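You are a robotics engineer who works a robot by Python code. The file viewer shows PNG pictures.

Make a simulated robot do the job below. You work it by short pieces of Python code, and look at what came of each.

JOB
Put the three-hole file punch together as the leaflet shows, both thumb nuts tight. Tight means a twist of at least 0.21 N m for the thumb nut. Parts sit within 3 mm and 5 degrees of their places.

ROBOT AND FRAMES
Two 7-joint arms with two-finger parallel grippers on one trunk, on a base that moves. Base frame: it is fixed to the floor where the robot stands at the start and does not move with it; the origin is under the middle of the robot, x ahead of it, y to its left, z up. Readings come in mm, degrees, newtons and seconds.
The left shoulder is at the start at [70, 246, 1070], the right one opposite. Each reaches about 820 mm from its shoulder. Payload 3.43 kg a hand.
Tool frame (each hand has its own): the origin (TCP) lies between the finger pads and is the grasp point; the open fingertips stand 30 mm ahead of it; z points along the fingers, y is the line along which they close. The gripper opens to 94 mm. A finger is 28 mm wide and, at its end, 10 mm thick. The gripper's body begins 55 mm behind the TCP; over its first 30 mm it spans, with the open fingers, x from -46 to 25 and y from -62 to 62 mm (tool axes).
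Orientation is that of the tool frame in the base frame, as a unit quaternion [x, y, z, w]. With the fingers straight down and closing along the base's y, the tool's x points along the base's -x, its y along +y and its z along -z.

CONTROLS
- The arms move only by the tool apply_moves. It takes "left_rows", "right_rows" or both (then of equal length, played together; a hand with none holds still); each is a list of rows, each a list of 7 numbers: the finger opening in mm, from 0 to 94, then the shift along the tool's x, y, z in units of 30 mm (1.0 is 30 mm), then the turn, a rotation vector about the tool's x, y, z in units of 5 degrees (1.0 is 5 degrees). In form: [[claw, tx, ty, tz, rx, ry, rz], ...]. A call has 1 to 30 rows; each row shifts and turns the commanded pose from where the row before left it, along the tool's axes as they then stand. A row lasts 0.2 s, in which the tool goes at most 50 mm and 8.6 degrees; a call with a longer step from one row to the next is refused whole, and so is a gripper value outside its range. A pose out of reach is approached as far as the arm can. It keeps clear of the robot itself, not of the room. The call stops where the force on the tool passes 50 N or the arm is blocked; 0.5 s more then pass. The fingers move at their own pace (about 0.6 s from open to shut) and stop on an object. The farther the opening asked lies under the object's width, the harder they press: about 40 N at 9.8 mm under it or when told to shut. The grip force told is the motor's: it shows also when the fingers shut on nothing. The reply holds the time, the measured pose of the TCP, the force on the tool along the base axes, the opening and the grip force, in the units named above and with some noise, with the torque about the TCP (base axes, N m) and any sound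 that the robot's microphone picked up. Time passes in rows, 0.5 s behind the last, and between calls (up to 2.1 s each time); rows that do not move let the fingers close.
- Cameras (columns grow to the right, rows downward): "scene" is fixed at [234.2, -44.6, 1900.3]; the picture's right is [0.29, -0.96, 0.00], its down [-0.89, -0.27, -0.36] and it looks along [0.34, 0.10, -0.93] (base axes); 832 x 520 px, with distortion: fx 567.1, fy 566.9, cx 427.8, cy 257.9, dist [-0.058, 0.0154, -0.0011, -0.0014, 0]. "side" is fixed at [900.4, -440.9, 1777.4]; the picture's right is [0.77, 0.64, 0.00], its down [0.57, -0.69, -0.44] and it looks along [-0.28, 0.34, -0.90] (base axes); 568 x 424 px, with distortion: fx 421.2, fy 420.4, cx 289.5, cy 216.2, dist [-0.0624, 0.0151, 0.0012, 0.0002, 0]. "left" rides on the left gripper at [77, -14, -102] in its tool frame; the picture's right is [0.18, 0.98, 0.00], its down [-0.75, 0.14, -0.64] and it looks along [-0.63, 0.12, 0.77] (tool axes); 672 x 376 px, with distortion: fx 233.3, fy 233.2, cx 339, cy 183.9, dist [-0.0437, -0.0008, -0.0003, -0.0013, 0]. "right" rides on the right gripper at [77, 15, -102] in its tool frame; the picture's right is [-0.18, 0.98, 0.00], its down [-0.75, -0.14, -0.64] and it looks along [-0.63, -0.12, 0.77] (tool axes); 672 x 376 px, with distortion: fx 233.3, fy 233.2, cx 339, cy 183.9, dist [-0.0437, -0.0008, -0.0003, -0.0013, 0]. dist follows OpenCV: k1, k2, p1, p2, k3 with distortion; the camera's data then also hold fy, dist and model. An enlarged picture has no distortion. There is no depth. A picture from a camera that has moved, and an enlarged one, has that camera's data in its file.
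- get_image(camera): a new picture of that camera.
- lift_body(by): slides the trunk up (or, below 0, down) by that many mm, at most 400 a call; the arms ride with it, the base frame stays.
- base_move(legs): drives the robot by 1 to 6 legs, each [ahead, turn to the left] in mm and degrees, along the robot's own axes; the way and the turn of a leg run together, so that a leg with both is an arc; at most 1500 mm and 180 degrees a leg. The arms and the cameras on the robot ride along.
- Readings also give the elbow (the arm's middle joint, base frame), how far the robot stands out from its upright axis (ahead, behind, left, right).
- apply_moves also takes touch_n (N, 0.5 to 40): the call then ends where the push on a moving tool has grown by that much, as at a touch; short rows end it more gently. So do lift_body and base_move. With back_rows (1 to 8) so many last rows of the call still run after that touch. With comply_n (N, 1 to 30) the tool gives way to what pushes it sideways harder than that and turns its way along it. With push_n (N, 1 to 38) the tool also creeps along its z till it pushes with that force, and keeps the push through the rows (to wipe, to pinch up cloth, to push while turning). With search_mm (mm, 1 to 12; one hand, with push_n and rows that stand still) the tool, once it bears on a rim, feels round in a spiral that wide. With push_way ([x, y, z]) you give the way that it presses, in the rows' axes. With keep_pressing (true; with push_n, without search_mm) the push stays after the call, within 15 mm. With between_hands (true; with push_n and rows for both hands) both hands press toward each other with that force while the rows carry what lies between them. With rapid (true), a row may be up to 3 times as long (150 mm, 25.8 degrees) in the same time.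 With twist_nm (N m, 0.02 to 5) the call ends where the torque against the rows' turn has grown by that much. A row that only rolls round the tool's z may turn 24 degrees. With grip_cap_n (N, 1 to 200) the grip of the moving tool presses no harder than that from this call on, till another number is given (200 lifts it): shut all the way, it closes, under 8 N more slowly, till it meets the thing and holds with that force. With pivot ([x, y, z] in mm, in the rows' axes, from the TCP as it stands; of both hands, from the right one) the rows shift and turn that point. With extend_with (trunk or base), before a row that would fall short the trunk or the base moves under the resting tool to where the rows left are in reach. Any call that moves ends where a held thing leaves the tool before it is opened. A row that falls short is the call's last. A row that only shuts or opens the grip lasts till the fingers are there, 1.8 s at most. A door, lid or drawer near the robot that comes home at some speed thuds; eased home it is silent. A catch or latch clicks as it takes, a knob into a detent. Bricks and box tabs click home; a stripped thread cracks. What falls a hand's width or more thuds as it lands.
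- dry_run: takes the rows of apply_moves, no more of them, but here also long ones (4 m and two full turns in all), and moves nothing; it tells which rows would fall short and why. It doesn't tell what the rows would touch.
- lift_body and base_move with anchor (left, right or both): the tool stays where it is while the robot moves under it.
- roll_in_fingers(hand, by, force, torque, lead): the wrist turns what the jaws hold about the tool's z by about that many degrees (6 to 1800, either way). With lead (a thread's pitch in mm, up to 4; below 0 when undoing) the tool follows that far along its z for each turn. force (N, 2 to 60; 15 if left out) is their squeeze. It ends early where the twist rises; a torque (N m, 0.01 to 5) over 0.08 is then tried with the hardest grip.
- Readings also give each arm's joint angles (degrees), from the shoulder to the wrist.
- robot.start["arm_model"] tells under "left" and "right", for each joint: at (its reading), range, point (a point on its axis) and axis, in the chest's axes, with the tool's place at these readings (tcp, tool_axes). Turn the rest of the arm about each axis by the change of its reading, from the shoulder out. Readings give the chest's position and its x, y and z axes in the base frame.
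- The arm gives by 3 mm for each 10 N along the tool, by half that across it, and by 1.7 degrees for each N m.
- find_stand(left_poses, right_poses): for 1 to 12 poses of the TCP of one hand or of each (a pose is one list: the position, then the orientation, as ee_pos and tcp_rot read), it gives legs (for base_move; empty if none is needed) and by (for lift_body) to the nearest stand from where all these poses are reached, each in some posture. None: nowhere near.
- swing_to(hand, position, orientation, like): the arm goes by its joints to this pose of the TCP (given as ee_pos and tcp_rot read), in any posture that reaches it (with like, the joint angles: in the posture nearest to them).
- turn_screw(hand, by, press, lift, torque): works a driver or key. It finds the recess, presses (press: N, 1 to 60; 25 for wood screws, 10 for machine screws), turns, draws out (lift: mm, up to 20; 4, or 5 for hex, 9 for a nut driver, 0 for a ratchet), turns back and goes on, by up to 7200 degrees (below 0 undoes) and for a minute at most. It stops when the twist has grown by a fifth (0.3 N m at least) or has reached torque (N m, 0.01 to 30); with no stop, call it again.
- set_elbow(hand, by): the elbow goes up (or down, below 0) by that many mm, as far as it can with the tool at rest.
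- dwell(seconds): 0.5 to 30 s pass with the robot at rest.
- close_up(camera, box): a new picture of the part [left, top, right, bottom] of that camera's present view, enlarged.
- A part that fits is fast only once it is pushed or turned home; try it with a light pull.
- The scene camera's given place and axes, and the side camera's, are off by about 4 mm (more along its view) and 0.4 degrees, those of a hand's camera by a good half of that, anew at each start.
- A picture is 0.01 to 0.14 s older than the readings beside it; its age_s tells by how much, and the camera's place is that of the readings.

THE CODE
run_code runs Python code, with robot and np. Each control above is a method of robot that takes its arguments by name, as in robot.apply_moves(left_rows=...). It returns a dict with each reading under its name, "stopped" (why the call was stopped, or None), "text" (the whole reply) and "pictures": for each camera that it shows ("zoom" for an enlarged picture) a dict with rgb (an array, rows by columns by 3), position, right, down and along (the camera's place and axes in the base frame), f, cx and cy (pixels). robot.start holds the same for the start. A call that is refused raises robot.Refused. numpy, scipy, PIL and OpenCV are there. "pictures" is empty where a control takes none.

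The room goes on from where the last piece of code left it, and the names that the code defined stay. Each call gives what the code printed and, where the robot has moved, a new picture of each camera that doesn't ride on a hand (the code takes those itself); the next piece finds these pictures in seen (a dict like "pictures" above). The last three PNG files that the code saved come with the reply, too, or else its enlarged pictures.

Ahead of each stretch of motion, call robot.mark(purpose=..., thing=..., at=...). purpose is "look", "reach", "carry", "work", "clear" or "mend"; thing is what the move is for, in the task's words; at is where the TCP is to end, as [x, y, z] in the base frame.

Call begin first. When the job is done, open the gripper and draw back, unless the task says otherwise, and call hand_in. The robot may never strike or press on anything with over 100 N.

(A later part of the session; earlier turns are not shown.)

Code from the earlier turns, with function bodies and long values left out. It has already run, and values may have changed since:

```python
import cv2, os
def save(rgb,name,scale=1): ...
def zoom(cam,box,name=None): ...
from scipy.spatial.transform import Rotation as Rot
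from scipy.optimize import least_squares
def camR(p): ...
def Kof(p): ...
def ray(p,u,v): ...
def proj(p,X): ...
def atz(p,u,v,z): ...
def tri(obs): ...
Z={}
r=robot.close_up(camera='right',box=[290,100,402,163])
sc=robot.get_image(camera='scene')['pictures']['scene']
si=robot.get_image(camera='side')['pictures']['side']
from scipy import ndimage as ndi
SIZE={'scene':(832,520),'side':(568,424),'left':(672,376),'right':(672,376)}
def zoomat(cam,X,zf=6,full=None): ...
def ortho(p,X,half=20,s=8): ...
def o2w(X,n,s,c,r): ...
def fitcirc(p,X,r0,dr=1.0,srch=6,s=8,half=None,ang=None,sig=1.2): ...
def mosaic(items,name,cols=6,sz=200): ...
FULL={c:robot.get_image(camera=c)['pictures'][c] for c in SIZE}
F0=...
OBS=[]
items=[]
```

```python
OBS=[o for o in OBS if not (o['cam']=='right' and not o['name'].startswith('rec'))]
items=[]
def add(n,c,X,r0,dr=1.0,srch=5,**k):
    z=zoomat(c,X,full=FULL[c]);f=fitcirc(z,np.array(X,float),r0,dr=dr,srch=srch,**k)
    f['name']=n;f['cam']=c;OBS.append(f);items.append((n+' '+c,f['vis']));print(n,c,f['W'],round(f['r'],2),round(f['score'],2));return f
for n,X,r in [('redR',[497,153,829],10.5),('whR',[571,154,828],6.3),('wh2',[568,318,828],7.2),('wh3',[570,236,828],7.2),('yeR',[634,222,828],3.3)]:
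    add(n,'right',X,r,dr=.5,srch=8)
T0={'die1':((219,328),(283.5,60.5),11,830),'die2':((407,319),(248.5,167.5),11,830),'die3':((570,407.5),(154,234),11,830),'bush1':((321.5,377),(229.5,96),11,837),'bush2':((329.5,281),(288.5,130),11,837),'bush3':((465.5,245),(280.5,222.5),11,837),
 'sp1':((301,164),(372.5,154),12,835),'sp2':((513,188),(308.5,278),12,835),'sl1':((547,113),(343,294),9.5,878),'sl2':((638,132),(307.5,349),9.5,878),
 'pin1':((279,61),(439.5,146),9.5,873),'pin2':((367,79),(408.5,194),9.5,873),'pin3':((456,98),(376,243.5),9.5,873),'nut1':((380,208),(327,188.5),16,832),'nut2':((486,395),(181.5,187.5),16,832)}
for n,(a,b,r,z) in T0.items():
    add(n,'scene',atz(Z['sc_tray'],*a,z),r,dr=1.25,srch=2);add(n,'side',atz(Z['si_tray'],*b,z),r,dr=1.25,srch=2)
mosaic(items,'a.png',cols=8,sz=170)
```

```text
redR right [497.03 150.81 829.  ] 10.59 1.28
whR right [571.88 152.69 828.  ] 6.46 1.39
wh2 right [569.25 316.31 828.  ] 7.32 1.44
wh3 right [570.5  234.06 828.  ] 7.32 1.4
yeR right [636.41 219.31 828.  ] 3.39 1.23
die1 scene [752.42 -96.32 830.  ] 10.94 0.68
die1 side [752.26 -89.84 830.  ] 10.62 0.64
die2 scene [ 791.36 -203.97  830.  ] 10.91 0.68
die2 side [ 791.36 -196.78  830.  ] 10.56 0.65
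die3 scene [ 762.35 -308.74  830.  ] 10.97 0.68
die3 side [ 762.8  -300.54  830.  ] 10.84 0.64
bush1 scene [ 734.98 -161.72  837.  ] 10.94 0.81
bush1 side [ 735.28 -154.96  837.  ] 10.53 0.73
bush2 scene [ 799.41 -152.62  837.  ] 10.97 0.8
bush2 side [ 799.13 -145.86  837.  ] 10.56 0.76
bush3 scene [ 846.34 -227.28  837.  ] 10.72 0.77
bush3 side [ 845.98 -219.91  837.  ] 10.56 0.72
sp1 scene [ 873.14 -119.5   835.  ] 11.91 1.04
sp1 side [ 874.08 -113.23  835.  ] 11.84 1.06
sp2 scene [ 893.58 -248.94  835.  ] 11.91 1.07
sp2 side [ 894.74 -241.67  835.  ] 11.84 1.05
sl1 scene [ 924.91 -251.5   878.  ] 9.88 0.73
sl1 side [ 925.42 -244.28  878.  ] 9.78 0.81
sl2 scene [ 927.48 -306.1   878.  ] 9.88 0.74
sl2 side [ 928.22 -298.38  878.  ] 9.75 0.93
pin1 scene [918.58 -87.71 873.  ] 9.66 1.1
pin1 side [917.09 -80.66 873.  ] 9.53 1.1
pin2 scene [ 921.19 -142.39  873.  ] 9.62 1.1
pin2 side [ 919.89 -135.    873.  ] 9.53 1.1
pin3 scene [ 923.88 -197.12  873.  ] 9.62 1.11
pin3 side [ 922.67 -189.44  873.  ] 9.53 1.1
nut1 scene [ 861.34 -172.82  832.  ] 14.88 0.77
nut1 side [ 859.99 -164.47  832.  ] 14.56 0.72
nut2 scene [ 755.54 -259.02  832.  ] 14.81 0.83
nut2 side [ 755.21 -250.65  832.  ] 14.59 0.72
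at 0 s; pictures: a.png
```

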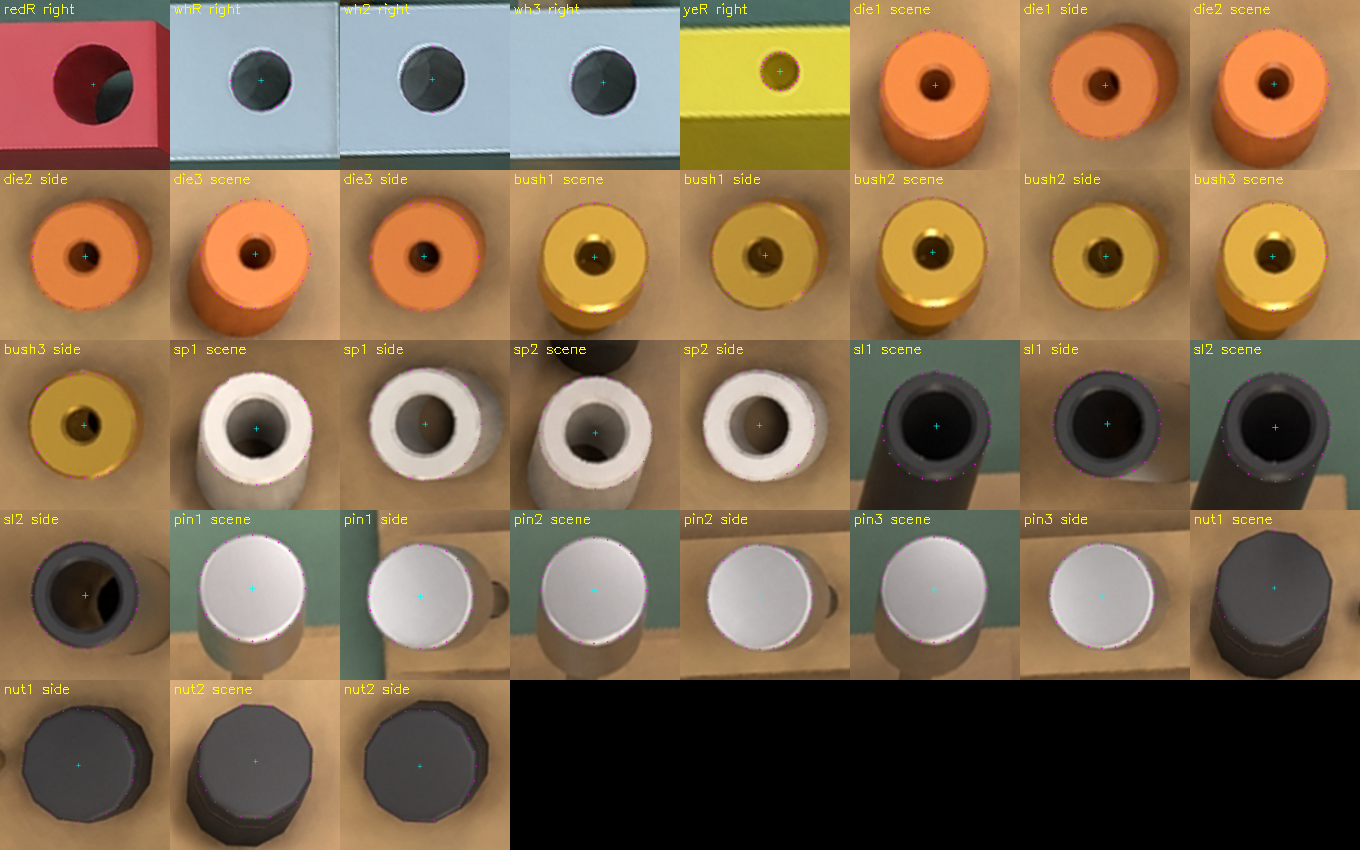

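```python
items=[]
Z['r_postR']=zoomat('right',[560,-331,870],full=FULL['right']);Z['r_postL']=zoomat('right',[548,-1,870],full=FULL['right'])
save(np.vstack([Z['r_postR']['rgb'],Z['r_postL']['rgb']]),'b.png',1.5)
for n,a,b,c in [('postL',(103,123),(407,28),(594,293)),('postR',(782,296),(149,311),(53,213))]:
    add(n,'scene',atz(Z['sc_base'],*a,914),4,dr=.75,srch=1.5);add(n,'side',atz(Z['si_base'],*b,914),4,dr=.75,srch=1.5);add(n,'left',atz(Z['l_base'],*c,914),4,dr=.75,srch=1.5)
add('postL','right',atz(FULL['right'],990/2,341/2,914),4,dr=.75,srch=4);add('postR','right',atz(FULL['right'],609/2,404/2,914),4,dr=.75,srch=4)
add('die3','left',atz(FULL['left'],338/2,313/2,826),11,dr=.5,srch=5)
add('nut2','left',atz(FULL['left'],377/2,315/2,826),14.7,dr=.5,srch=5)
for n,a,b,c in [('pinL',(231,144),(392,146),(527,280)),('pinR',(608,240),(248,311),(269,242))]:
    add(n,'scene',atz(Z['sc_base'],*a,830),2.3,dr=.75,srch=1.5);add(n,'side',atz(Z['si_base'],*b,830),2.3,dr=.75,srch=1.5);add(n,'left',atz(Z['l_base'],*c,830),2.3,dr=.75,srch=1.5)
mosaic(items,'a.png',cols=6,sz=200)
```

```text
postL scene [551.31  -6.19 914.  ] 3.06 1.08
postL side [544.63   2.99 914.  ] 3.0 0.95
postL left [549.78   1.98 914.  ] 3.0 1.18
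postR scene [ 560.84 -338.12  914.  ] 3.09 1.4
postR side [ 556.78 -327.7   914.  ] 3.78 0.82
postR left [ 561.09 -326.71  914.  ] 3.0 0.97
postL right [549.26  -3.91 914.  ] 3.5 0.59
postR right [ 559.67 -334.99  914.  ] 3.0 1.34
die3 left [ 760.77 -293.32  826.  ] 10.75 0.63
nut2 left [ 755.67 -246.1   826.  ] 14.79 0.76
pinL scene [586.23 -70.77 830.  ] 1.96 1.23
pinL side [581.83 -62.02 830.  ] 2.02 1.1
pinL left [584.75 -60.86 830.  ] 1.92 1.17
pinR scene [ 592.08 -271.21  830.  ] 1.96 1.19
pinR side [ 588.78 -261.49  830.  ] 2.02 1.15
pinR left [ 591.72 -258.98  830.  ] 1.77 0.97
at 0 s; pictures: b.png, a.png
```

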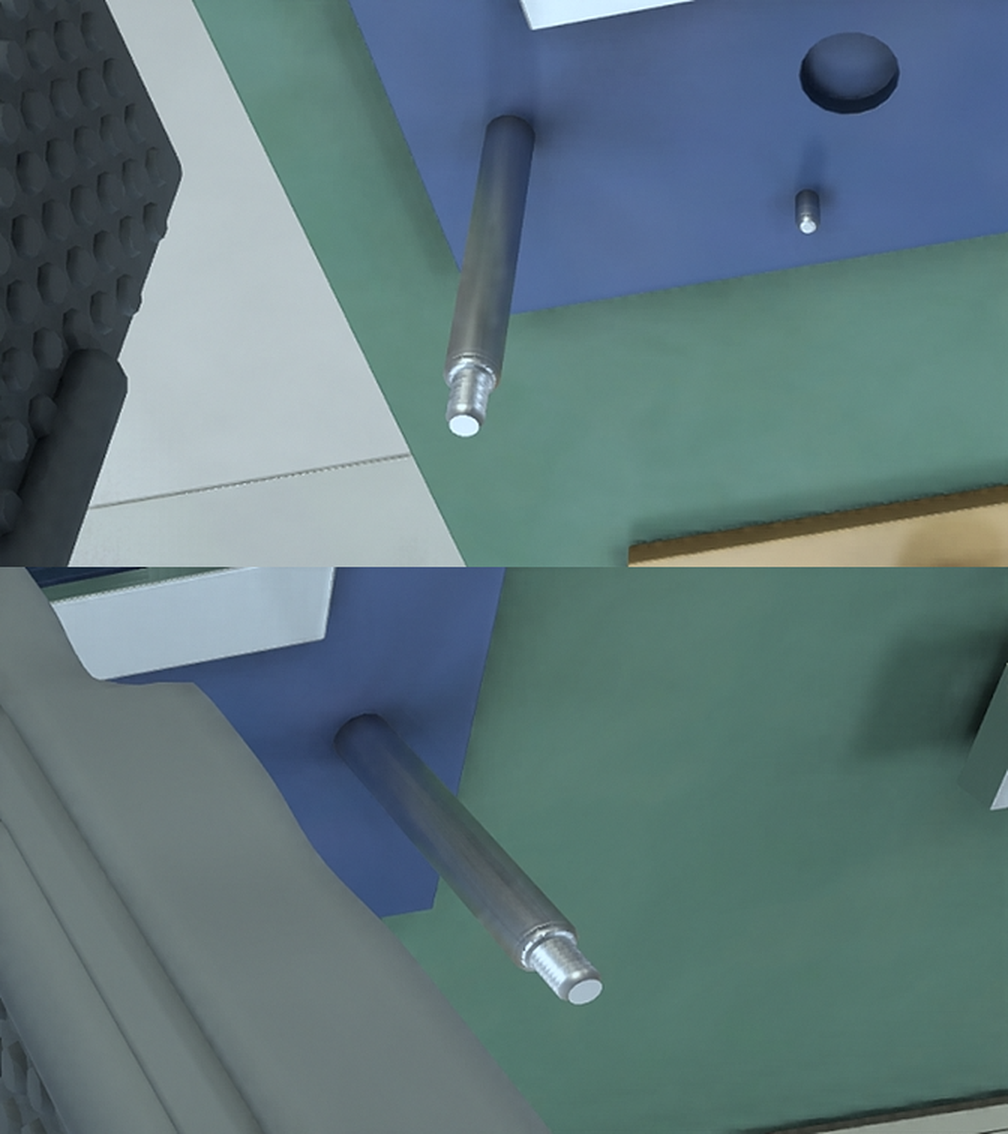

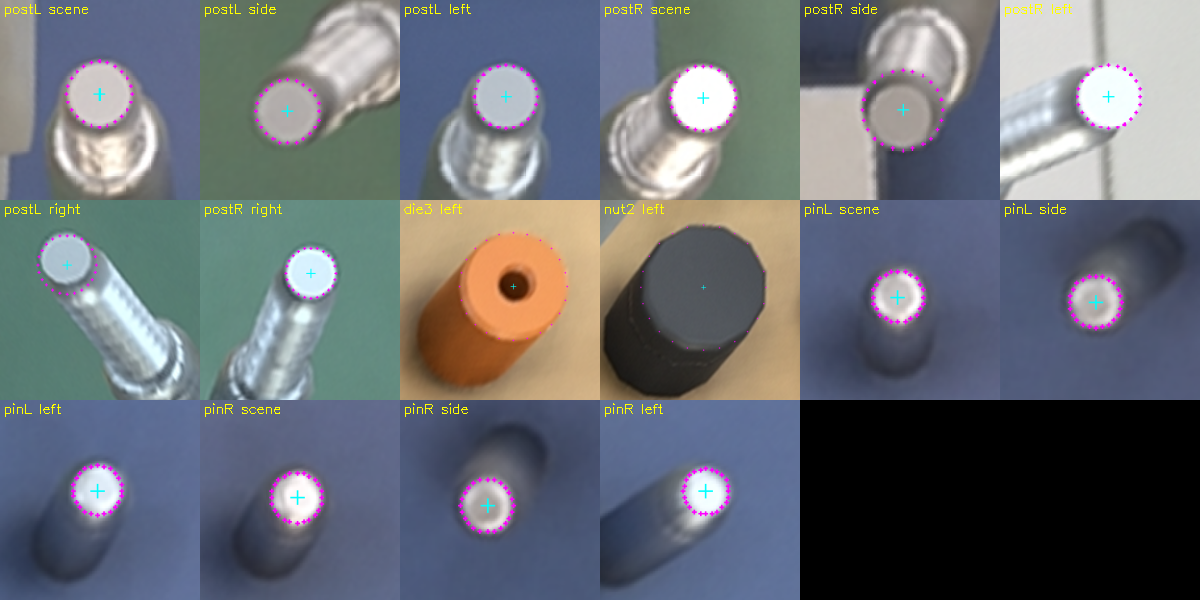

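```python
OBS=[o for o in OBS if (o['name'],o['cam']) not in [('postR','side'),('postL','right')]]
items=[]
add('postR','side',[556.3,-327.7,914],3,dr=0,srch=1.5);add('postL','right',[549.9,-3.9,914],3,dr=0,srch=1.5)
add('pinR','right',atz(Z['r_postR'],808/1.5,226/1.5,829),2,dr=0,srch=1.5)
mosaic(items,'a.png',cols=3,sz=200)
CAMS=['scene','side','left','right'];CORR={c:np.zeros(6) for c in CAMS}
def corrected(p,cam=None,corr=None,extra=None):
    c=CORR[cam or p['cam']] if corr is None else corr
    R=camR(p);q=dict(p);q['position']=np.array(p['position'])+R@c[:3]
    R2=R@Rot.from_rotvec(np.radians(c[3:])).as_matrix()
    if extra is not None:
        q['position']=q['position']+extra[:3];R2=Rot.from_rotvec(np.radians(extra[3:])).as_matrix()@R2
    q['right'],q['down'],q['along']=R2.T;return q
GROUPS=[['recL','recM','recR'],['postL','postR'],['pinL','pinR'],['redL','redR'],['whL','whR','wh1','wh2','wh3'],['yeL','yeR'],['die1','die2','die3'],['bush1','bush2','bush3'],['sp1','sp2'],['sl1','sl2'],['pin1','pin2','pin3'],['nut1','nut2']]
def BA(verbose=True,extra_res=None):
    global PT
    names=sorted({o['name'] for o in OBS});ix={n:i for i,n in enumerate(names)}
    keys=sorted({(o['cam'],)+tuple(np.round(o['p']['position'],1)) for o in OBS if o['cam'] in('left','right')});kx={k:i for i,k in enumerate(keys)}
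    x0=np.concatenate([np.concatenate([CORR[c] for c in CAMS]),np.zeros(6*len(keys)),np.concatenate([np.mean([o['W'] for o in OBS if o['name']==n],0) for n in names])])
    nk=24+6*len(keys)
    def res(x,det=False):
        P=x[nk:].reshape(-1,3);r=[];d=[]
        for o in OBS:
            ci=CAMS.index(o['cam']);ex=None
            if ci>=2: k=kx[(o['cam'],)+tuple(np.round(o['p']['position'],1))];ex=x[24+6*k:30+6*k]
            q=corrected(o['p'],corr=x[6*ci:6*ci+6],extra=ex);X=P[ix[o['name']]]
            dist=(X-q['position'])@q['along'];e=(proj(q,X)[0]-o['uv'])*dist/q['f']
            r.append(e/o.get('sig',.2));d.append((o['name'],o['cam'],e))
        for ci in range(4):
            k=1 if ci<2 else .6;r.append(x[6*ci:6*ci+6]/(k*np.array([3,3,5,.3,.3,.3])))
        for k in range(len(keys)): r.append(x[24+6*k:30+6*k]/np.array([.35,.35,.35,.04,.04,.04]))
        for g in GROUPS:
            zz=np.array([P[ix[n]][2] for n in g if n in ix])
            if len(zz)>1: r.append((zz-zz.mean())/.1)
        if extra_res: r.append(extra_res({n:P[i] for n,i in ix.items()},{c:x[6*i:6*i+6] for i,c in enumerate(CAMS)}))
        return d if det else np.concatenate(r)
    s=least_squares(res,x0,loss='soft_l1',f_scale=2,x_scale='jac')
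    for i,c in enumerate(CAMS): CORR[c]=s.x[6*i:6*i+6]
    PT={n:s.x[nk+3*i:nk+3*i+3] for n,i in ix.items()}
    cov=np.linalg.pinv(s.jac.T@s.jac);sd=np.sqrt(np.diag(cov))
    if verbose:
        for i,c in enumerate(CAMS): print(c,CORR[c],'+-',sd[6*i:6*i+6])
        for n,i in ix.items(): print(n,PT[n],'+-',sd[nk+3*i:nk+3*i+3])
        for k,i in kx.items(): print(k[0],np.array(k[1:]),s.x[24+6*i:30+6*i])
    print('cost',round(s.cost,1),'big:',[(a,b,np.round(e,2)) for a,b,e in res(s.x,True) if np.linalg.norm(e)>.45])
BA()
print(np.linalg.norm(PT['postL']-PT['postR']),np.linalg.norm(PT['whL']-PT['whR']),np.linalg.norm(PT['redL']-PT['redR']),np.linalg.norm(PT['recL']-PT['recR']),np.linalg.norm(PT['pinL']-PT['pinR']),np.linalg.norm(PT['yeL']-PT['yeR']))
```

```text
postR side [ 556.11 -327.57  914.  ] 3.0 0.84
postL right [549.99  -3.81 914.  ] 3.0 1.17
pinR right [ 589.99 -268.51  829.  ] 2.0 1.07
scene [ 0.11  0.86  2.24 -0.   -0.3  -0.11] +- [1.58 1.72 3.09 0.1  0.08 0.1 ]
side [ 1.5   0.91 -4.15 -0.22 -0.07  0.15] +- [2.04 2.08 3.36 0.07 0.11 0.11]
left [-1.48 -0.36 -2.2  -0.01 -0.24  0.1 ] +- [1.41 1.27 1.85 0.11 0.09 0.09]
right [ 1.78 -0.47 -0.11 -0.02  0.15 -0.08] +- [1.42 1.37 1.87 0.12 0.1  0.09]
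bush1 [ 737.19 -156.38  826.92] +- [2.38 1.5  2.7 ]
bush2 [ 801.91 -147.12  826.91] +- [2.59 1.56 2.7 ]
bush3 [ 849.21 -222.06  826.91] +- [2.75 1.67 2.7 ]
die1 [754.55 -90.58 820.11] +- [2.44 1.51 2.72]
die2 [ 793.88 -198.73  820.11] +- [2.57 1.59 2.72]
die3 [ 764.82 -303.88  820.14] +- [2.49 1.73 2.72]
nut1 [ 863.46 -166.77  823.42] +- [2.8  1.63 2.71]
nut2 [ 757.31 -253.65  823.41] +- [2.45 1.63 2.71]
pin1 [921.43 -81.42 863.6 ] +- [2.96 1.68 2.59]
pin2 [ 924.14 -136.37  863.6 ] +- [2.97 1.68 2.59]
pin3 [ 926.88 -191.39  863.6 ] +- [2.98 1.71 2.59]
pinL [584.79 -65.32 827.9 ] +- [1.99 1.39 2.7 ]
pinR [ 591.11 -265.43  827.91] +- [2.02 1.54 2.7 ]
postL [548.8   -1.31 914.88] +- [1.85 1.41 2.39]
postR [ 559.08 -331.61  914.86] +- [1.89 1.66 2.39]
recL [551.29 -83.4  817.  ] +- [1.93 1.37 2.74]
recM [ 553.86 -166.48  816.99] +- [1.94 1.38 2.74]
recR [ 556.48 -249.52  817.02] +- [1.95 1.5  2.74]
redL [492.2  487.99 825.2 ] +- [2.18 3.01 2.75]
redR [498.44 157.66 825.18] +- [1.92 1.79 2.74]
sl1 [ 929.61 -246.43  866.25] +- [3.   1.78 2.61]
sl2 [ 932.32 -301.36  866.24] +- [3.02 1.87 2.61]
sp1 [ 877.71 -113.53  822.26] +- [2.85 1.63 2.74]
sp2 [ 898.45 -243.89  822.27] +- [2.93 1.75 2.74]
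wh1 [568.87 407.45 825.02] +- [2.22 2.69 2.73]
wh2 [570.4  324.27 825.03] +- [2.15 2.38 2.73]
wh3 [571.95 241.2  825.02] +- [2.09 2.08 2.73]
whL [567.32 489.42 825.03] +- [2.3  3.02 2.73]
whR [573.5  159.08 825.02] +- [2.05 1.81 2.73]
yeL [633.65 425.52 826.18] +- [2.37 2.78 2.73]
yeR [637.26 225.2  826.19] +- [2.23 2.05 2.73]
left [ 399.5   41.3 1271.2] [-0.02 -0.06  0.01 -0.   -0.   -0.01]
right [ 278.3 -218.6 1214.6] [-0.    0.06 -0.01  0.   -0.    0.01]
cost 11.0 big: []
330.4627170097504 330.4004953796421 330.3820290884984 166.2013133947265 200.21077559759482 200.35147739842452
at 0 s; pictures: a.png
```

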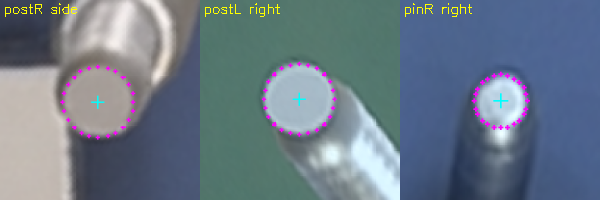

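```python
def known(P,C):
    r=[]
    for a,b,d in [('postL','postR',330),('whL','whR',330),('redL','redR',330),('recL','recR',166),('pinL','pinR',200),('yeL','yeR',200),('pin1','pin3',110)]:
        r.append((np.linalg.norm(P[a]-P[b])-d)/.15)
    return np.array(r)
BA(False,known); print(CORR); print({k:PT[k] for k in ['recM','postL','postR','die1','die2','die3','pin1']})
a=zoom('right',[190,130,302,250]);b=zoom('right',[390,105,502,225]);Z['rfa']=a;Z['rfb']=b
save(np.vstack([a['rgb'],b['rgb']]),'a.png',1.5)
a=zoom('right',[205,135,317,198]);b=zoom('right',[385,108,497,171]);Z['rfa6']=a;Z['rfb6']=b
save(np.vstack([a['rgb'],b['rgb']]),'b.png',1.5)
a=zoom('side',[245,10,325,95]);b=zoom('side',[95,85,185,170]);save(np.hstack([a['rgb'],b['rgb']]),'c.png',1.3)
```

```text
cost 11.1 big: []
{'scene': array([ 0.24,  0.91,  2.98, -0.01, -0.3 , -0.11]), 'side': array([ 1.33,  0.54, -3.29, -0.22, -0.08,  0.16]), 'left': array([-1.64, -0.35, -2.28, -0.01, -0.24,  0.1 ]), 'right': array([ 1.91, -0.34, -0.14, -0.02,  0.15, -0.08])}
{'recM': array([ 553.61, -166.39,  817.63]), 'postL': array([548.56,  -1.44, 915.4 ]), 'postR': array([ 558.83, -331.3 ,  915.38]), 'die1': array([754.05, -90.59, 820.72]), 'die2': array([ 793.33, -198.61,  820.72]), 'die3': array([ 764.31, -303.63,  820.76]), 'pin1': array([920.73, -81.43, 864.14])}
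at 0 s; pictures: a.png, b.png, c.png
```

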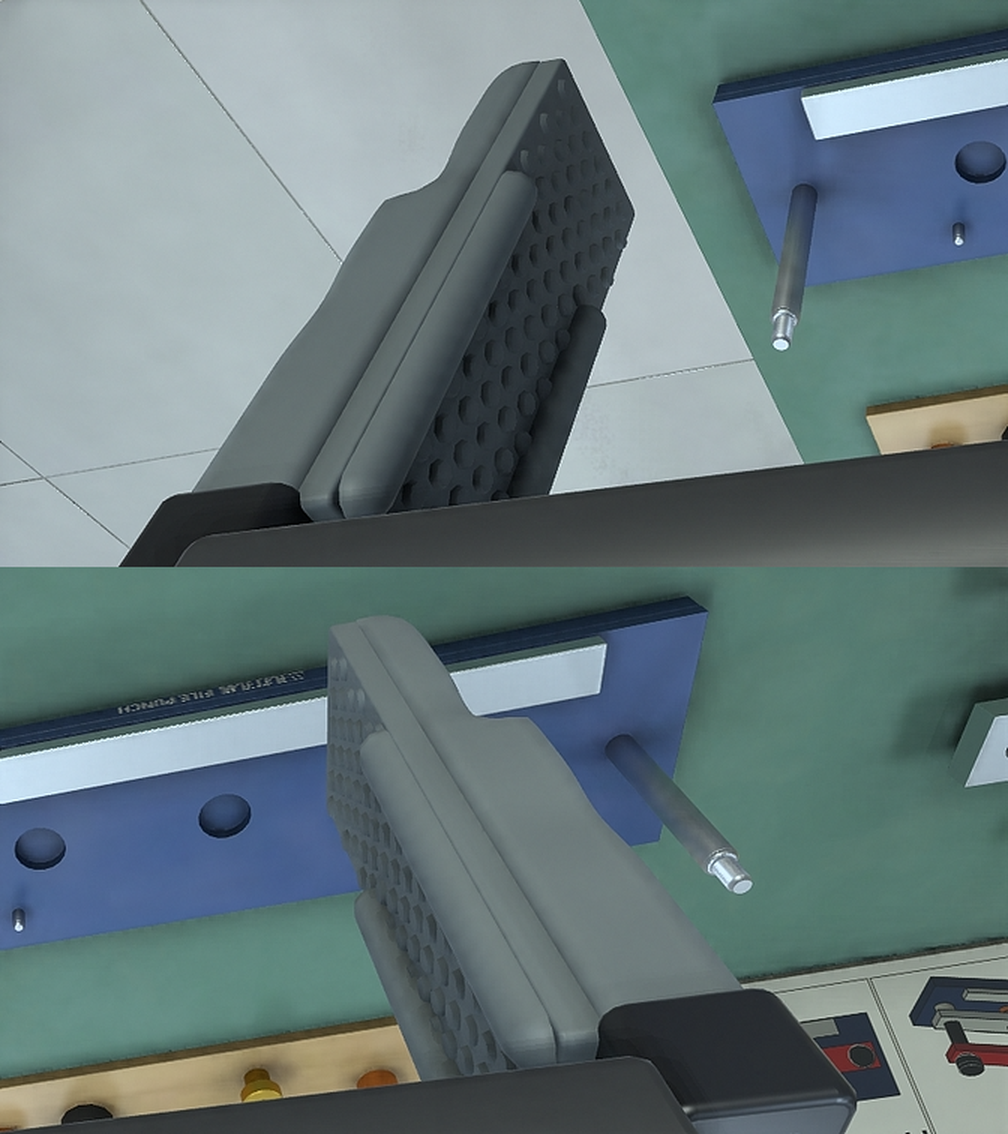

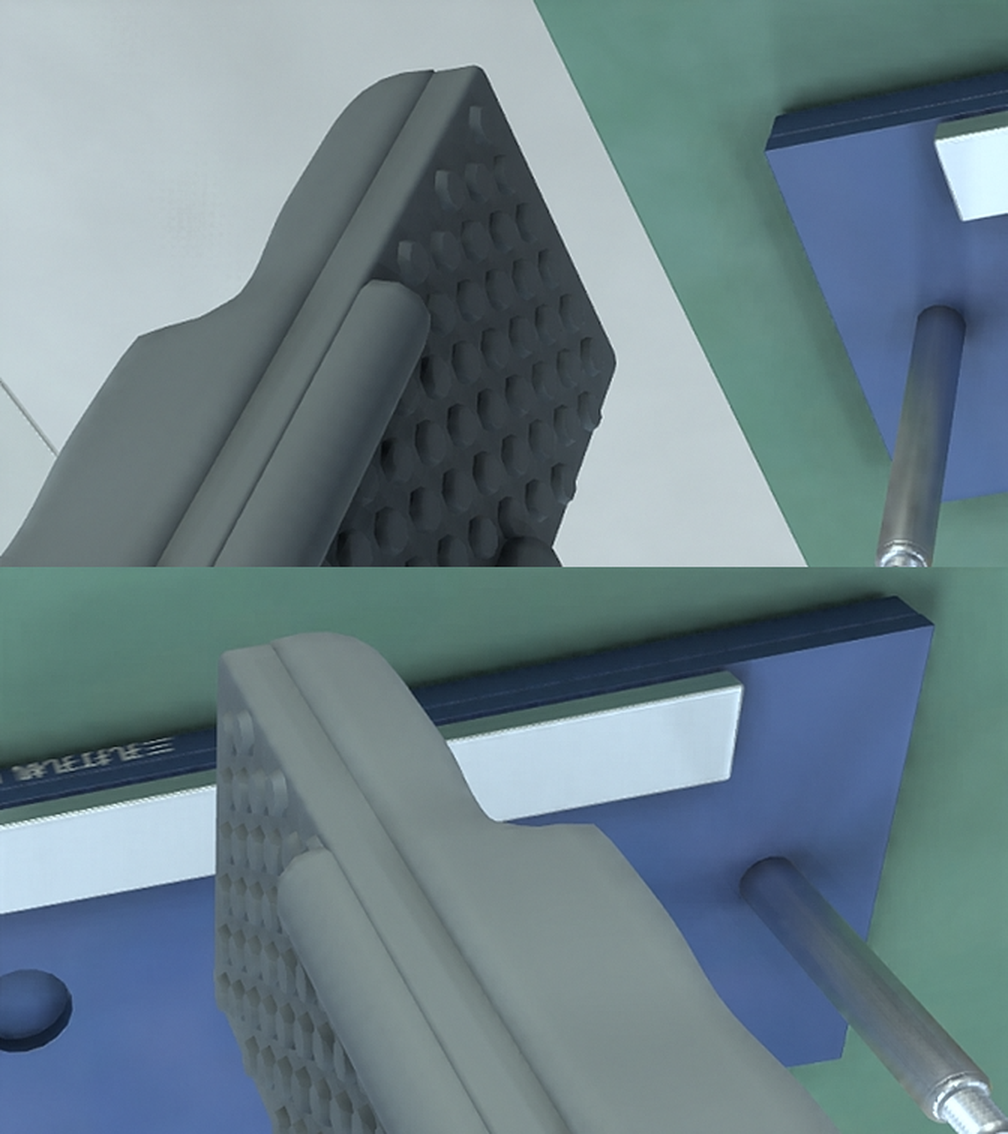

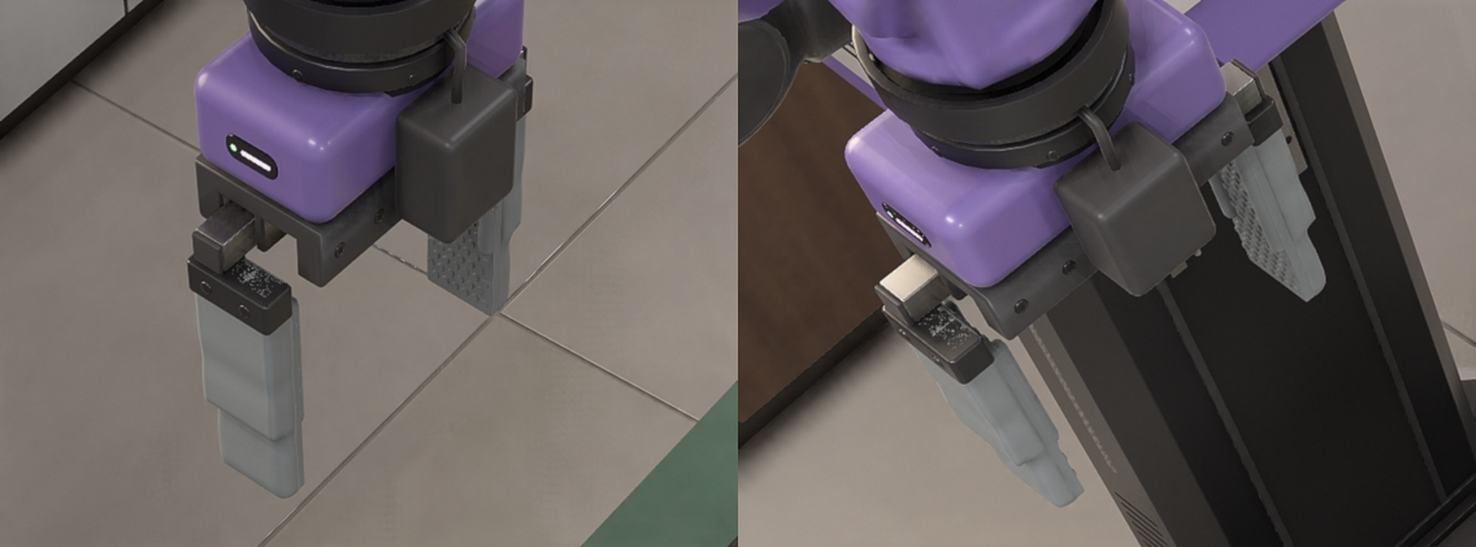

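```python
S0=robot.start
def pose(r,h): return np.array(r[h+'_ee_pos'],float),Rot.from_quat(r[h+'_tcp_rot']).as_matrix()
def intool(p,P,R):
    q=dict(p);q['position']=R.T@(np.array(p['position'])-P)
    for k in('right','down','along'): q[k]=R.T@np.array(p[k])
    return q
P,R=pose(S0,'right')
for h in('left','right'):
    q=intool(FULL[h],*pose(S0,h));print(h,q['position'],q['right']*100,q['down']*100,q['along']*100)
for use in (0,1):
  for n,p,u,v in [('A near',Z['rfa6'],479,64),('A far',Z['rfa6'],618,361),('B near',Z['rfb6'],220,654-567),('B far',Z['rfb6'],215,1003-567)]:
    q=intool(corrected(p,'right') if use else p,P,R);print(n,atz(q,u/1.5,v/1.5,30))
DOWN=[0,1,0,0]
rp=[[930,-301,880]+DOWN,[921,-81,950]+DOWN,[930,-301,960]+DOWN,[559,-331,850]+DOWN,[548,-1,850]+DOWN,[548,-1,1000]+DOWN,[754,-90,838]+DOWN]
q90=list((Rot.from_euler('z',90,degrees=True)*Rot.from_quat(DOWN)).as_quat());qm90=list((Rot.from_euler('z',-90,degrees=True)*Rot.from_quat(DOWN)).as_quat())
for qq in(q90,qm90):
  lp=[[495,322,870]+qq,[635,325,845]+qq,[554,-166,850]+qq,[554,-166,1000]+qq]
  r=robot.find_stand(left_poses=lp,right_poses=rp);print(r['text'] if r else r)
r=robot.find_stand(right_poses=rp);print(r)
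```

```text
left [  76.3  -12.9 -100.2] [18.59 98.25 -0.07] [-75.28  14.19 -64.28] [-63.15  12.01  76.6 ]
right [  76.1    13.7  -101.43] [-18.37  98.3    0.2 ] [-75.46 -13.97 -64.12] [-63.01 -11.93  76.73]
A near [ 12.36 -51.54  30.  ]
A far [-15.15 -51.48  30.  ]
B near [12.02 44.41 30.  ]
B far [-16.64  44.3   30.  ]
A near [ 12.17 -49.2   30.  ]
A far [-15.32 -49.07  30.  ]
B near [12.04 46.66 30.  ]
B far [-16.61  46.63  30.  ]
legs: None
by: None
legs: None
by: None
{'stopped': None, 'text': 'legs: None\nby: None', 'legs': None, 'by': None, 'pictures': {}}
at 0 s; pictures: scene, side
```

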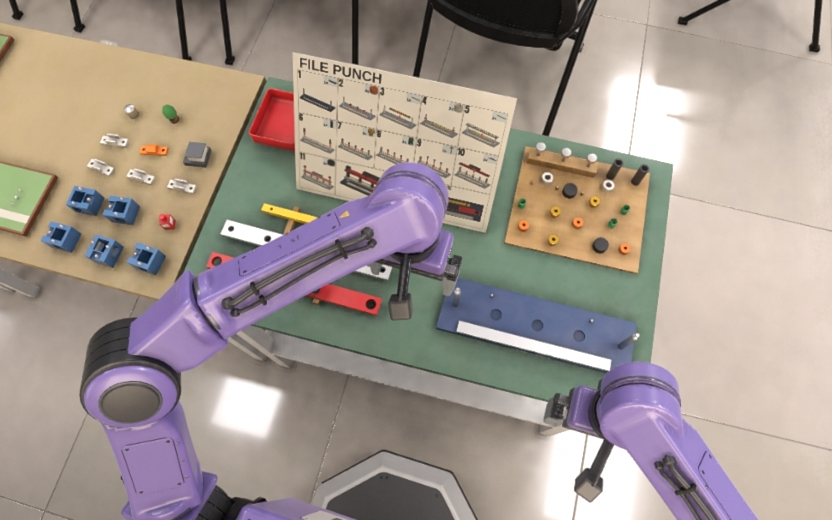

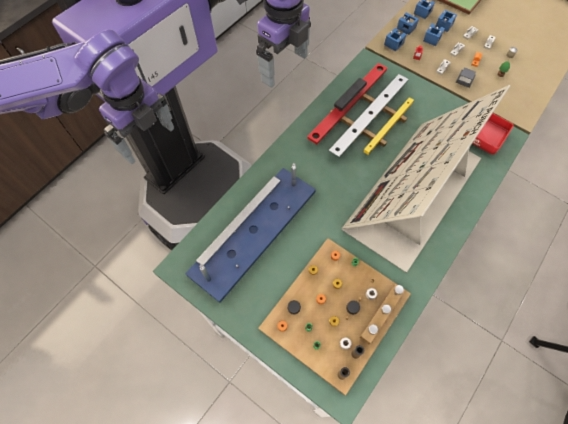

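```python
for p in [[930,-301,880],[921,-81,880],[921,-81,950],[877,-113,840],[863,-167,840],[849,-222,840],[794,-198,840],[754,-90,838],[559,-331,850],[548,-1,850],[548,-1,1000]]:
    r=robot.find_stand(right_poses=[p+DOWN]);print(p,r['legs'],r['by'])
AM=S0['arm_model']
def fk(h,q,full=False):
    m=AM[h];T=np.eye(4);pts=[]
    for i in range(7):
        a=np.array(m['axis'][i],float);a/=np.linalg.norm(a);p=np.array(m['point'][i],float)
        pts.append(T[:3,:3]@p+T[:3,3])
        Rm=Rot.from_rotvec(a*np.radians(q[i]-m['at'][i])).as_matrix();D=np.eye(4);D[:3,:3]=Rm;D[:3,3]=p-Rm@p;T=T@D
    P=T[:3,:3]@np.array(m['tcp'])+T[:3,3];R=T[:3,:3]@np.array(m['tool_axes']).T
    return (P,R,np.array(pts)) if full else (P,R)
pts=fk('right',AM['right']['at'],True)[2];print(np.linalg.norm(np.diff(pts,axis=0),axis=1))
for q4 in (2,10,20,30,40):
    q=list(AM['right']['at']);q[3]=q4;pts=fk('right',q,True)[2];print(q4,np.linalg.norm(pts[5]-pts[1]))
# table and apron
def cz(c): return corrected(FULL[c],c)
for n,u,v in [('FR',650,397),('BR',672,164),('FL',170,290),('front mid',400,366)]: print(n,atz(cz('scene'),u,v,801))
print('side FR',atz(cz('side'),153,271,801))
zoom('scene',[200,300,680,520],'a.png');zoom('right',[230,0,672,130],'b.png');zoom('side',[100,0,330,300],'c.png')
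```

```text
[930, -301, 880] [[0.0, -56.3], [270.4, 0.0], [0.0, 116.3]] 0.0
[921, -81, 880] [[0.0, -56.3], [270.4, 0.0], [0.0, 146.3]] 0.0
[921, -81, 950] [[0.0, -56.3], [270.4, 0.0], [0.0, 146.3]] 0.0
[877, -113, 840] [[0.0, -56.3], [270.4, 0.0], [0.0, 116.3]] 0.0
[863, -167, 840] [[0.0, -56.3], [270.4, 0.0], [0.0, 116.3]] 0.0
[849, -222, 840] [[0.0, -56.3], [270.4, 0.0], [0.0, 116.3]] 0.0
[794, -198, 840] [[75.0, 0.0], [0.0, 60.0]] 0.0
[754, -90, 838] [[0.0, 45.0], [106.1, 0.0], [0.0, -15.0]] 0.0
[559, -331, 850] [] 0.0
[548, -1, 850] [[75.0, 0.0]] 0.0
[548, -1, 1000] [[0.0, 15.0]] 0.0
[ 69.2   86.81 204.82 111.1  227.46  55.  ]
2 624.9232966206165
10 626.7900281173005
20 624.8515828222269
30 618.1823225357067
40 606.8338161042014
FR [ 483.14 -408.74  801.  ]
BR [1005.16 -375.64  801.  ]
FL [411.66 566.14 801.  ]
front mid [402.85  67.49 801.  ]
side FR [ 432.41 -402.53  801.  ]
at 0 s; pictures: scene, side, a.png, b.png, c.png
```

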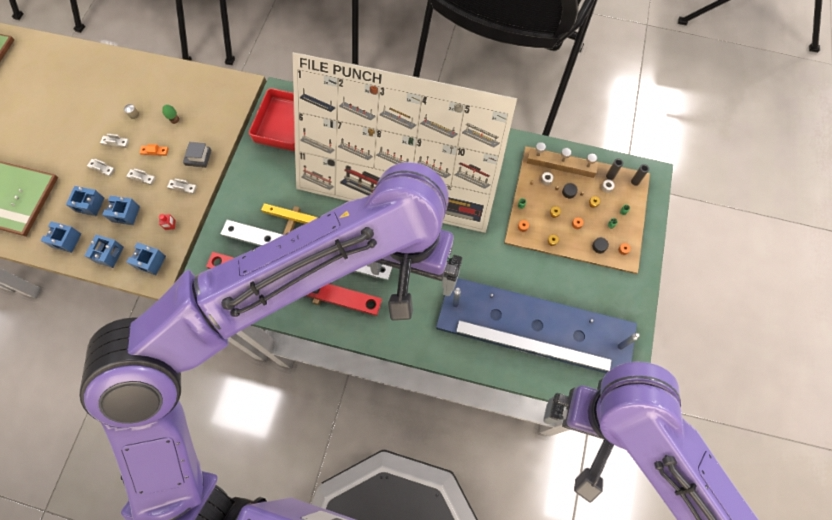

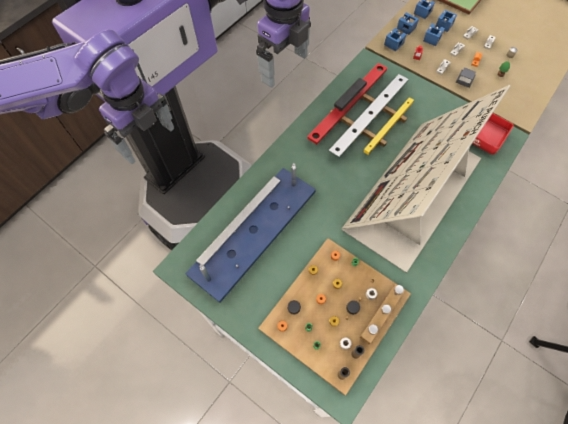

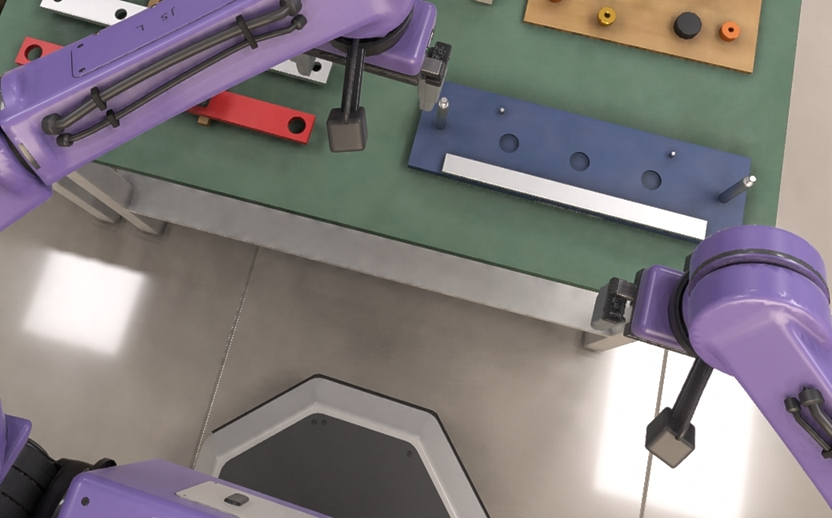

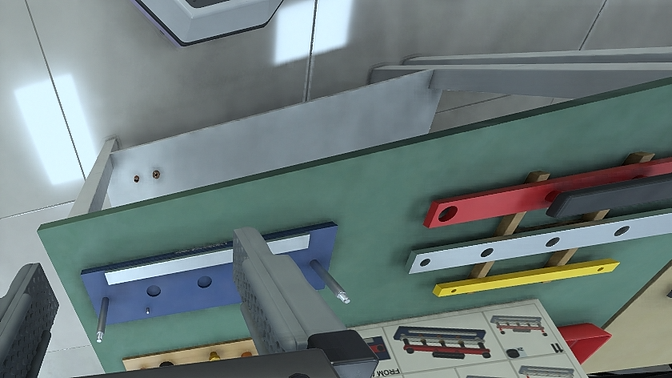

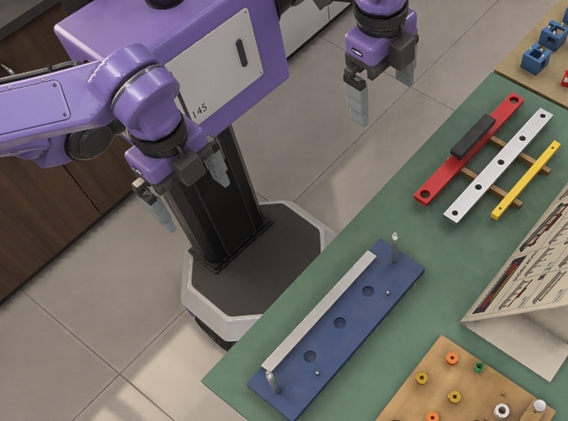

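```python
za=zoom('scene',[200,300,680,520]);za['cam']='scene';zb=zoom('right',[230,0,672,130]);zb['cam']='right';zc=zoom('side',[100,0,330,300]);zc['cam']='side'
za,zb,zc=corrected(za),corrected(zb),corrected(zc)
print('table edge',[atz(za,u,v,801) for u,v in[(100,160),(340,226),(590,287)]],atz(zb,38,227,801),atz(zc,202,382,801))
def plane(p,a,b):
    o,d1=ray(p,*a);o,d2=ray(p,*b);n=np.cross(d1,d2);return n/np.linalg.norm(n),o
n1,o1=plane(za,(160,222),(585,330));n2,o2=plane(zb,(113,151),(432,70))
for y in(-300,0,400):
    x=np.linalg.solve(np.array([[n1[0],n1[2]],[n2[0],n2[2]]]),[n1@o1-n1[1]*y,n2@o2-n2[1]*y]);print('panel bottom',y,x)
print('leg foot R',atz(za,584,347,0),atz(zb,108,138,0),' L',atz(za,160,234,0),atz(zb,403,58,0))
for z in(150,200,250,300):
    print(z,[atz(za,u,v,z)[:2] for u,v in[(207,433),(318,374),(437,410),(491,517)]],atz(zb,184,47,z)[:2],atz(zb,263,26,z)[:2],[atz(zc,u,v,z)[:2] for u,v in[(181,300),(185,251),(222,342)]])
d=zoom('scene',[520,380,600,450]);e=zoom('right',[270,35,382,120]);save(d['rgb'],'a.png');save(e['rgb'],'b.png');zoom('side',[120,130,260,260],'c.png')
```

```text
table edge [array([397.39, 368.44, 801.  ]), array([405.71,  75.76, 801.  ]), array([ 422.15, -211.79,  801.  ])] [ 425.4  -398.86  801.  ] [ 435.89 -403.55  801.  ]
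panel bottom -300 [454.92 177.99]
panel bottom 0 [428.   273.04]
panel bottom 400 [392.11 399.76]
leg foot R [ 447.86 -347.55    0.  ] [ 443.77 -371.95    0.  ]  L [412.78 498.14   0.  ] [400.88 583.55   0.  ]
150 [array([109.97, 253.89]), array([254.12, 104.54]), array([ 258.11, -107.58]), array([ 126.17, -237.56])] [255.78 -99.33] [252.58 105.17] [array([-129.08, -236.42]), array([-256.8 , -106.79]), array([  77.01, -252.45])]
200 [array([113.53, 245.34]), array([253.56, 100.26]), array([ 257.43, -105.79]), array([ 129.27, -232.04])] [ 256.84 -104.84] [253.79  90.05] [array([ -97.44, -242.71]), array([-221.24, -117.05]), array([ 102.34, -258.25])]
250 [array([117.09, 236.79]), array([253.  ,  95.99]), array([ 256.76, -103.99]), array([ 132.36, -226.53])] [ 257.9  -110.35] [255.    74.94] [array([ -65.79, -249.  ]), array([-185.67, -127.32]), array([ 127.66, -264.05])]
300 [array([120.66, 228.25]), array([252.44,  91.72]), array([ 256.08, -102.19]), array([ 135.46, -221.01])] [ 258.96 -115.86] [256.21  59.82] [array([ -34.14, -255.29]), array([-150.11, -137.59]), array([ 152.99, -269.85])]
at 0 s; pictures: a.png, b.png, c.png
```

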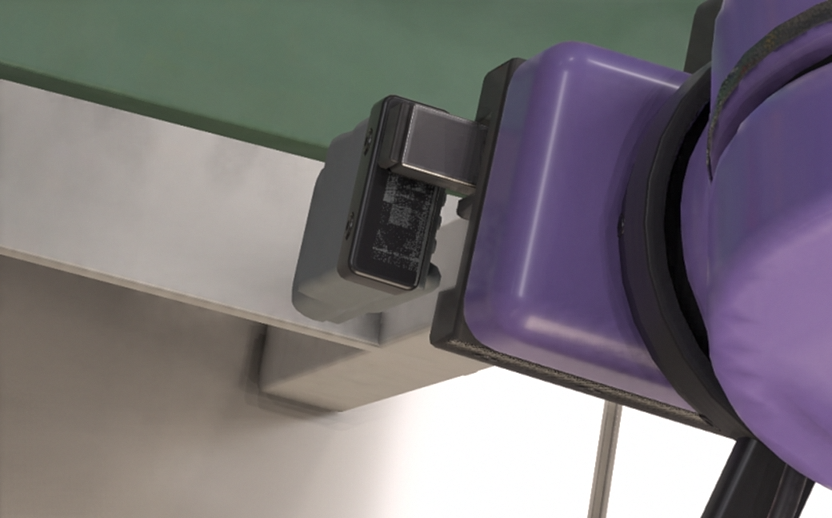

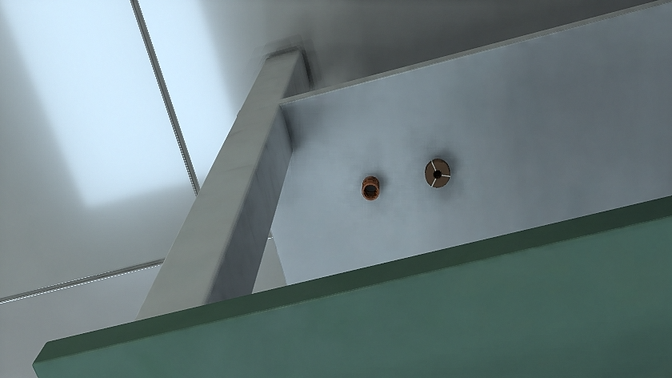

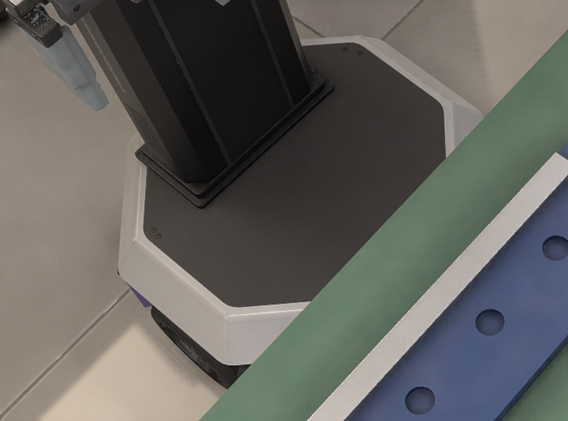

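```python
for q4 in (100,120,130,135,140,144):
    q=list(AM['right']['at']);q[3]=q4;pts=fk('right',q,True)[2];print(q4,np.linalg.norm(pts[5]-pts[1]))
RD=Rot.from_quat(DOWN)
def Ryaw(a,t=0): # yaw about vertical; t: fingers lean forward
    return (Rot.from_euler('z',a,degrees=True)*Rot.from_euler('y',-t,degrees=True)*RD)
def rel(st,P,R):
    x,y,th,dz=st;Q=Rot.from_euler('z',-th,degrees=True)
    return list(Q.apply(np.array(P,float)-[x,y,dz]))+list((Q*R).as_quat())
tests={'sl2':[932,-301,875],'sl2up':[932,-301,930],'pin1':[921,-81,880],'pin1up':[921,-81,945],'recR':[556,-249,850],'recRup':[556,-249,900],'recM':[554,-166,850],'recMup':[554,-166,920],'recMup2':[554,-166,990],'postR':[559,-331,860],'postRup':[559,-331,990],'postL':[548,-1,860],'postLup':[548,-1,990]}
for st in [(160,-30,25,0),(160,-20,30,0),(160,-60,20,0)]:
    th=np.radians(st[2]);print(st,'shoulder',st[0]+70*np.cos(th)+246*np.sin(th),st[1]+70*np.sin(th)-246*np.cos(th))
    for n,p in tests.items():
        r=robot.find_stand(right_poses=[rel(st,p,Ryaw(0))]);print('  ',n,r['legs'],r['by'])
```

```text
100 447.85580640907216
120 365.4454714544453
130 320.0758109194721
135 296.51998496228464
140 272.4577748327466
144 252.88528257252068
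(160, -30, 25, 0) shoulder 327.40563748077756 -223.36843728916693
   sl2 [[0.0, -45.0], [106.1, 0.0], [0.0, 45.0]] 0.0
   sl2up [[0.0, -63.4], [167.7, 0.0], [0.0, 63.4]] 0.0
   pin1 [[75.0, 0.0], [0.0, 15.0]] 0.0
   pin1up [[75.0, 0.0], [0.0, 15.0]] 0.0
   recR [] 100.0
   recRup [] -100.0
   recM [] 100.0
   recMup [] -100.0
   recMup2 [] 0.0
   postR [] 0.0
   postRup [] 0.0
   postL [] 0.0
   postLup [] 0.0
(160, -20, 30, 0) shoulder 343.6217782649107 -198.0422493309719
   sl2 [[0.0, -45.0], [106.1, 0.0], [0.0, 45.0]] 0.0
   sl2up [[0.0, -45.0], [106.1, 0.0], [0.0, 45.0]] 0.0
   pin1 [[0.0, -45.0], [106.1, 0.0], [0.0, 45.0]] 0.0
   pin1up [[0.0, -45.0], [106.1, 0.0], [0.0, 45.0]] 0.0
   recR [] 100.0
   recRup [[-75.0, 0.0]] 0.0
   recM [[-75.0, 0.0]] 0.0
   recMup [] -100.0
   recMup2 [[0.0, -90.0], [-75.0, 0.0], [0.0, 90.0]] 0.0
   postR [] 0.0
   postRup [] 0.0
   postL [] 0.0
   postLup [] 0.0
(160, -60, 20, 0) shoulder 309.9154387131281 -267.22297468053665
   sl2 [[0.0, -45.0], [106.1, 0.0], [0.0, 60.0]] 0.0
   sl2up [[0.0, -45.0], [106.1, 0.0], [0.0, 60.0]] 0.0
   pin1 [[0.0, -45.0], [106.1, 0.0], [0.0, 60.0]] 0.0
   pin1up [[0.0, -45.0], [106.1, 0.0], [0.0, 60.0]] 0.0
   recR [] -100.0
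   recRup [] -100.0
   recM [] 0.0
   recMup [] 0.0
   recMup2 [] 0.0
   postR [] 0.0
   postRup [] 0.0
   postL [] 0.0
   postLup [] 0.0
at 0 s; pictures: scene, side
```

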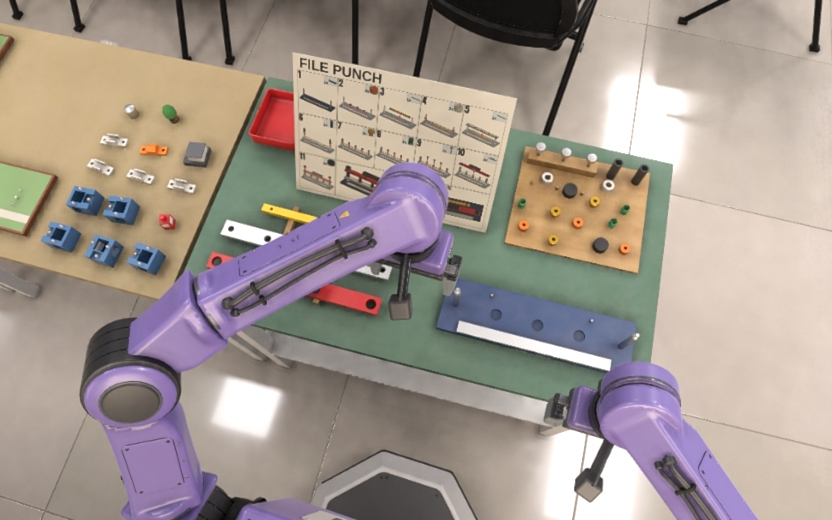

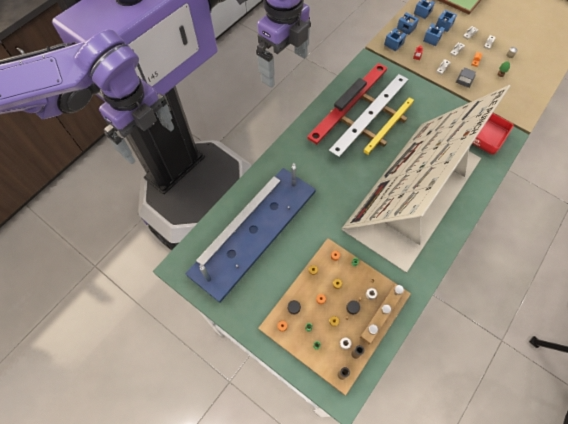

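```python
def rows_between(P0,R0,way,claw=94):
    rows=[];P,R=np.array(P0,float),R0
    for P1,R1 in way:
        d=R.inv().apply(np.array(P1,float)-P)/30;w=(R.inv()*R1).as_rotvec(degrees=True)/5
        rows.append([claw,*map(float,d),*map(float,w)]);P,R=np.array(P1,float),R1
    return rows
P0r=np.array(S0['right_ee_pos']);R0r=Rot.from_quat(S0['right_tcp_rot'])
way=[([70+d,-246,880],RD) for d in (400,500,540,560,570,580,590,600,610,620,630)]
r=robot.dry_run(right_rows=rows_between(P0r,R0r,way));print(r['text'])
way=[([70+d,-246,860],RD) for d in (400,320,300,280,270,260,250,240,230,220)]
r=robot.dry_run(right_rows=rows_between(P0r,R0r,way));print(r['text']);print(r.keys())
```

```text
every row is in reach
right hand would fall short: row 8, 9, 10 (row 8: joint 4 at its end (1 is at the shoulder); short by 13.0 mm and 0.0 degrees; the last pose is in reach with the trunk moved by -150.0 mm; with extend_with the robot looks for a place from which the rows are in reach)
dict_keys(['stopped', 'text', 'right hand would fall short', 'pictures'])
at 0 s; pictures: scene, side
```

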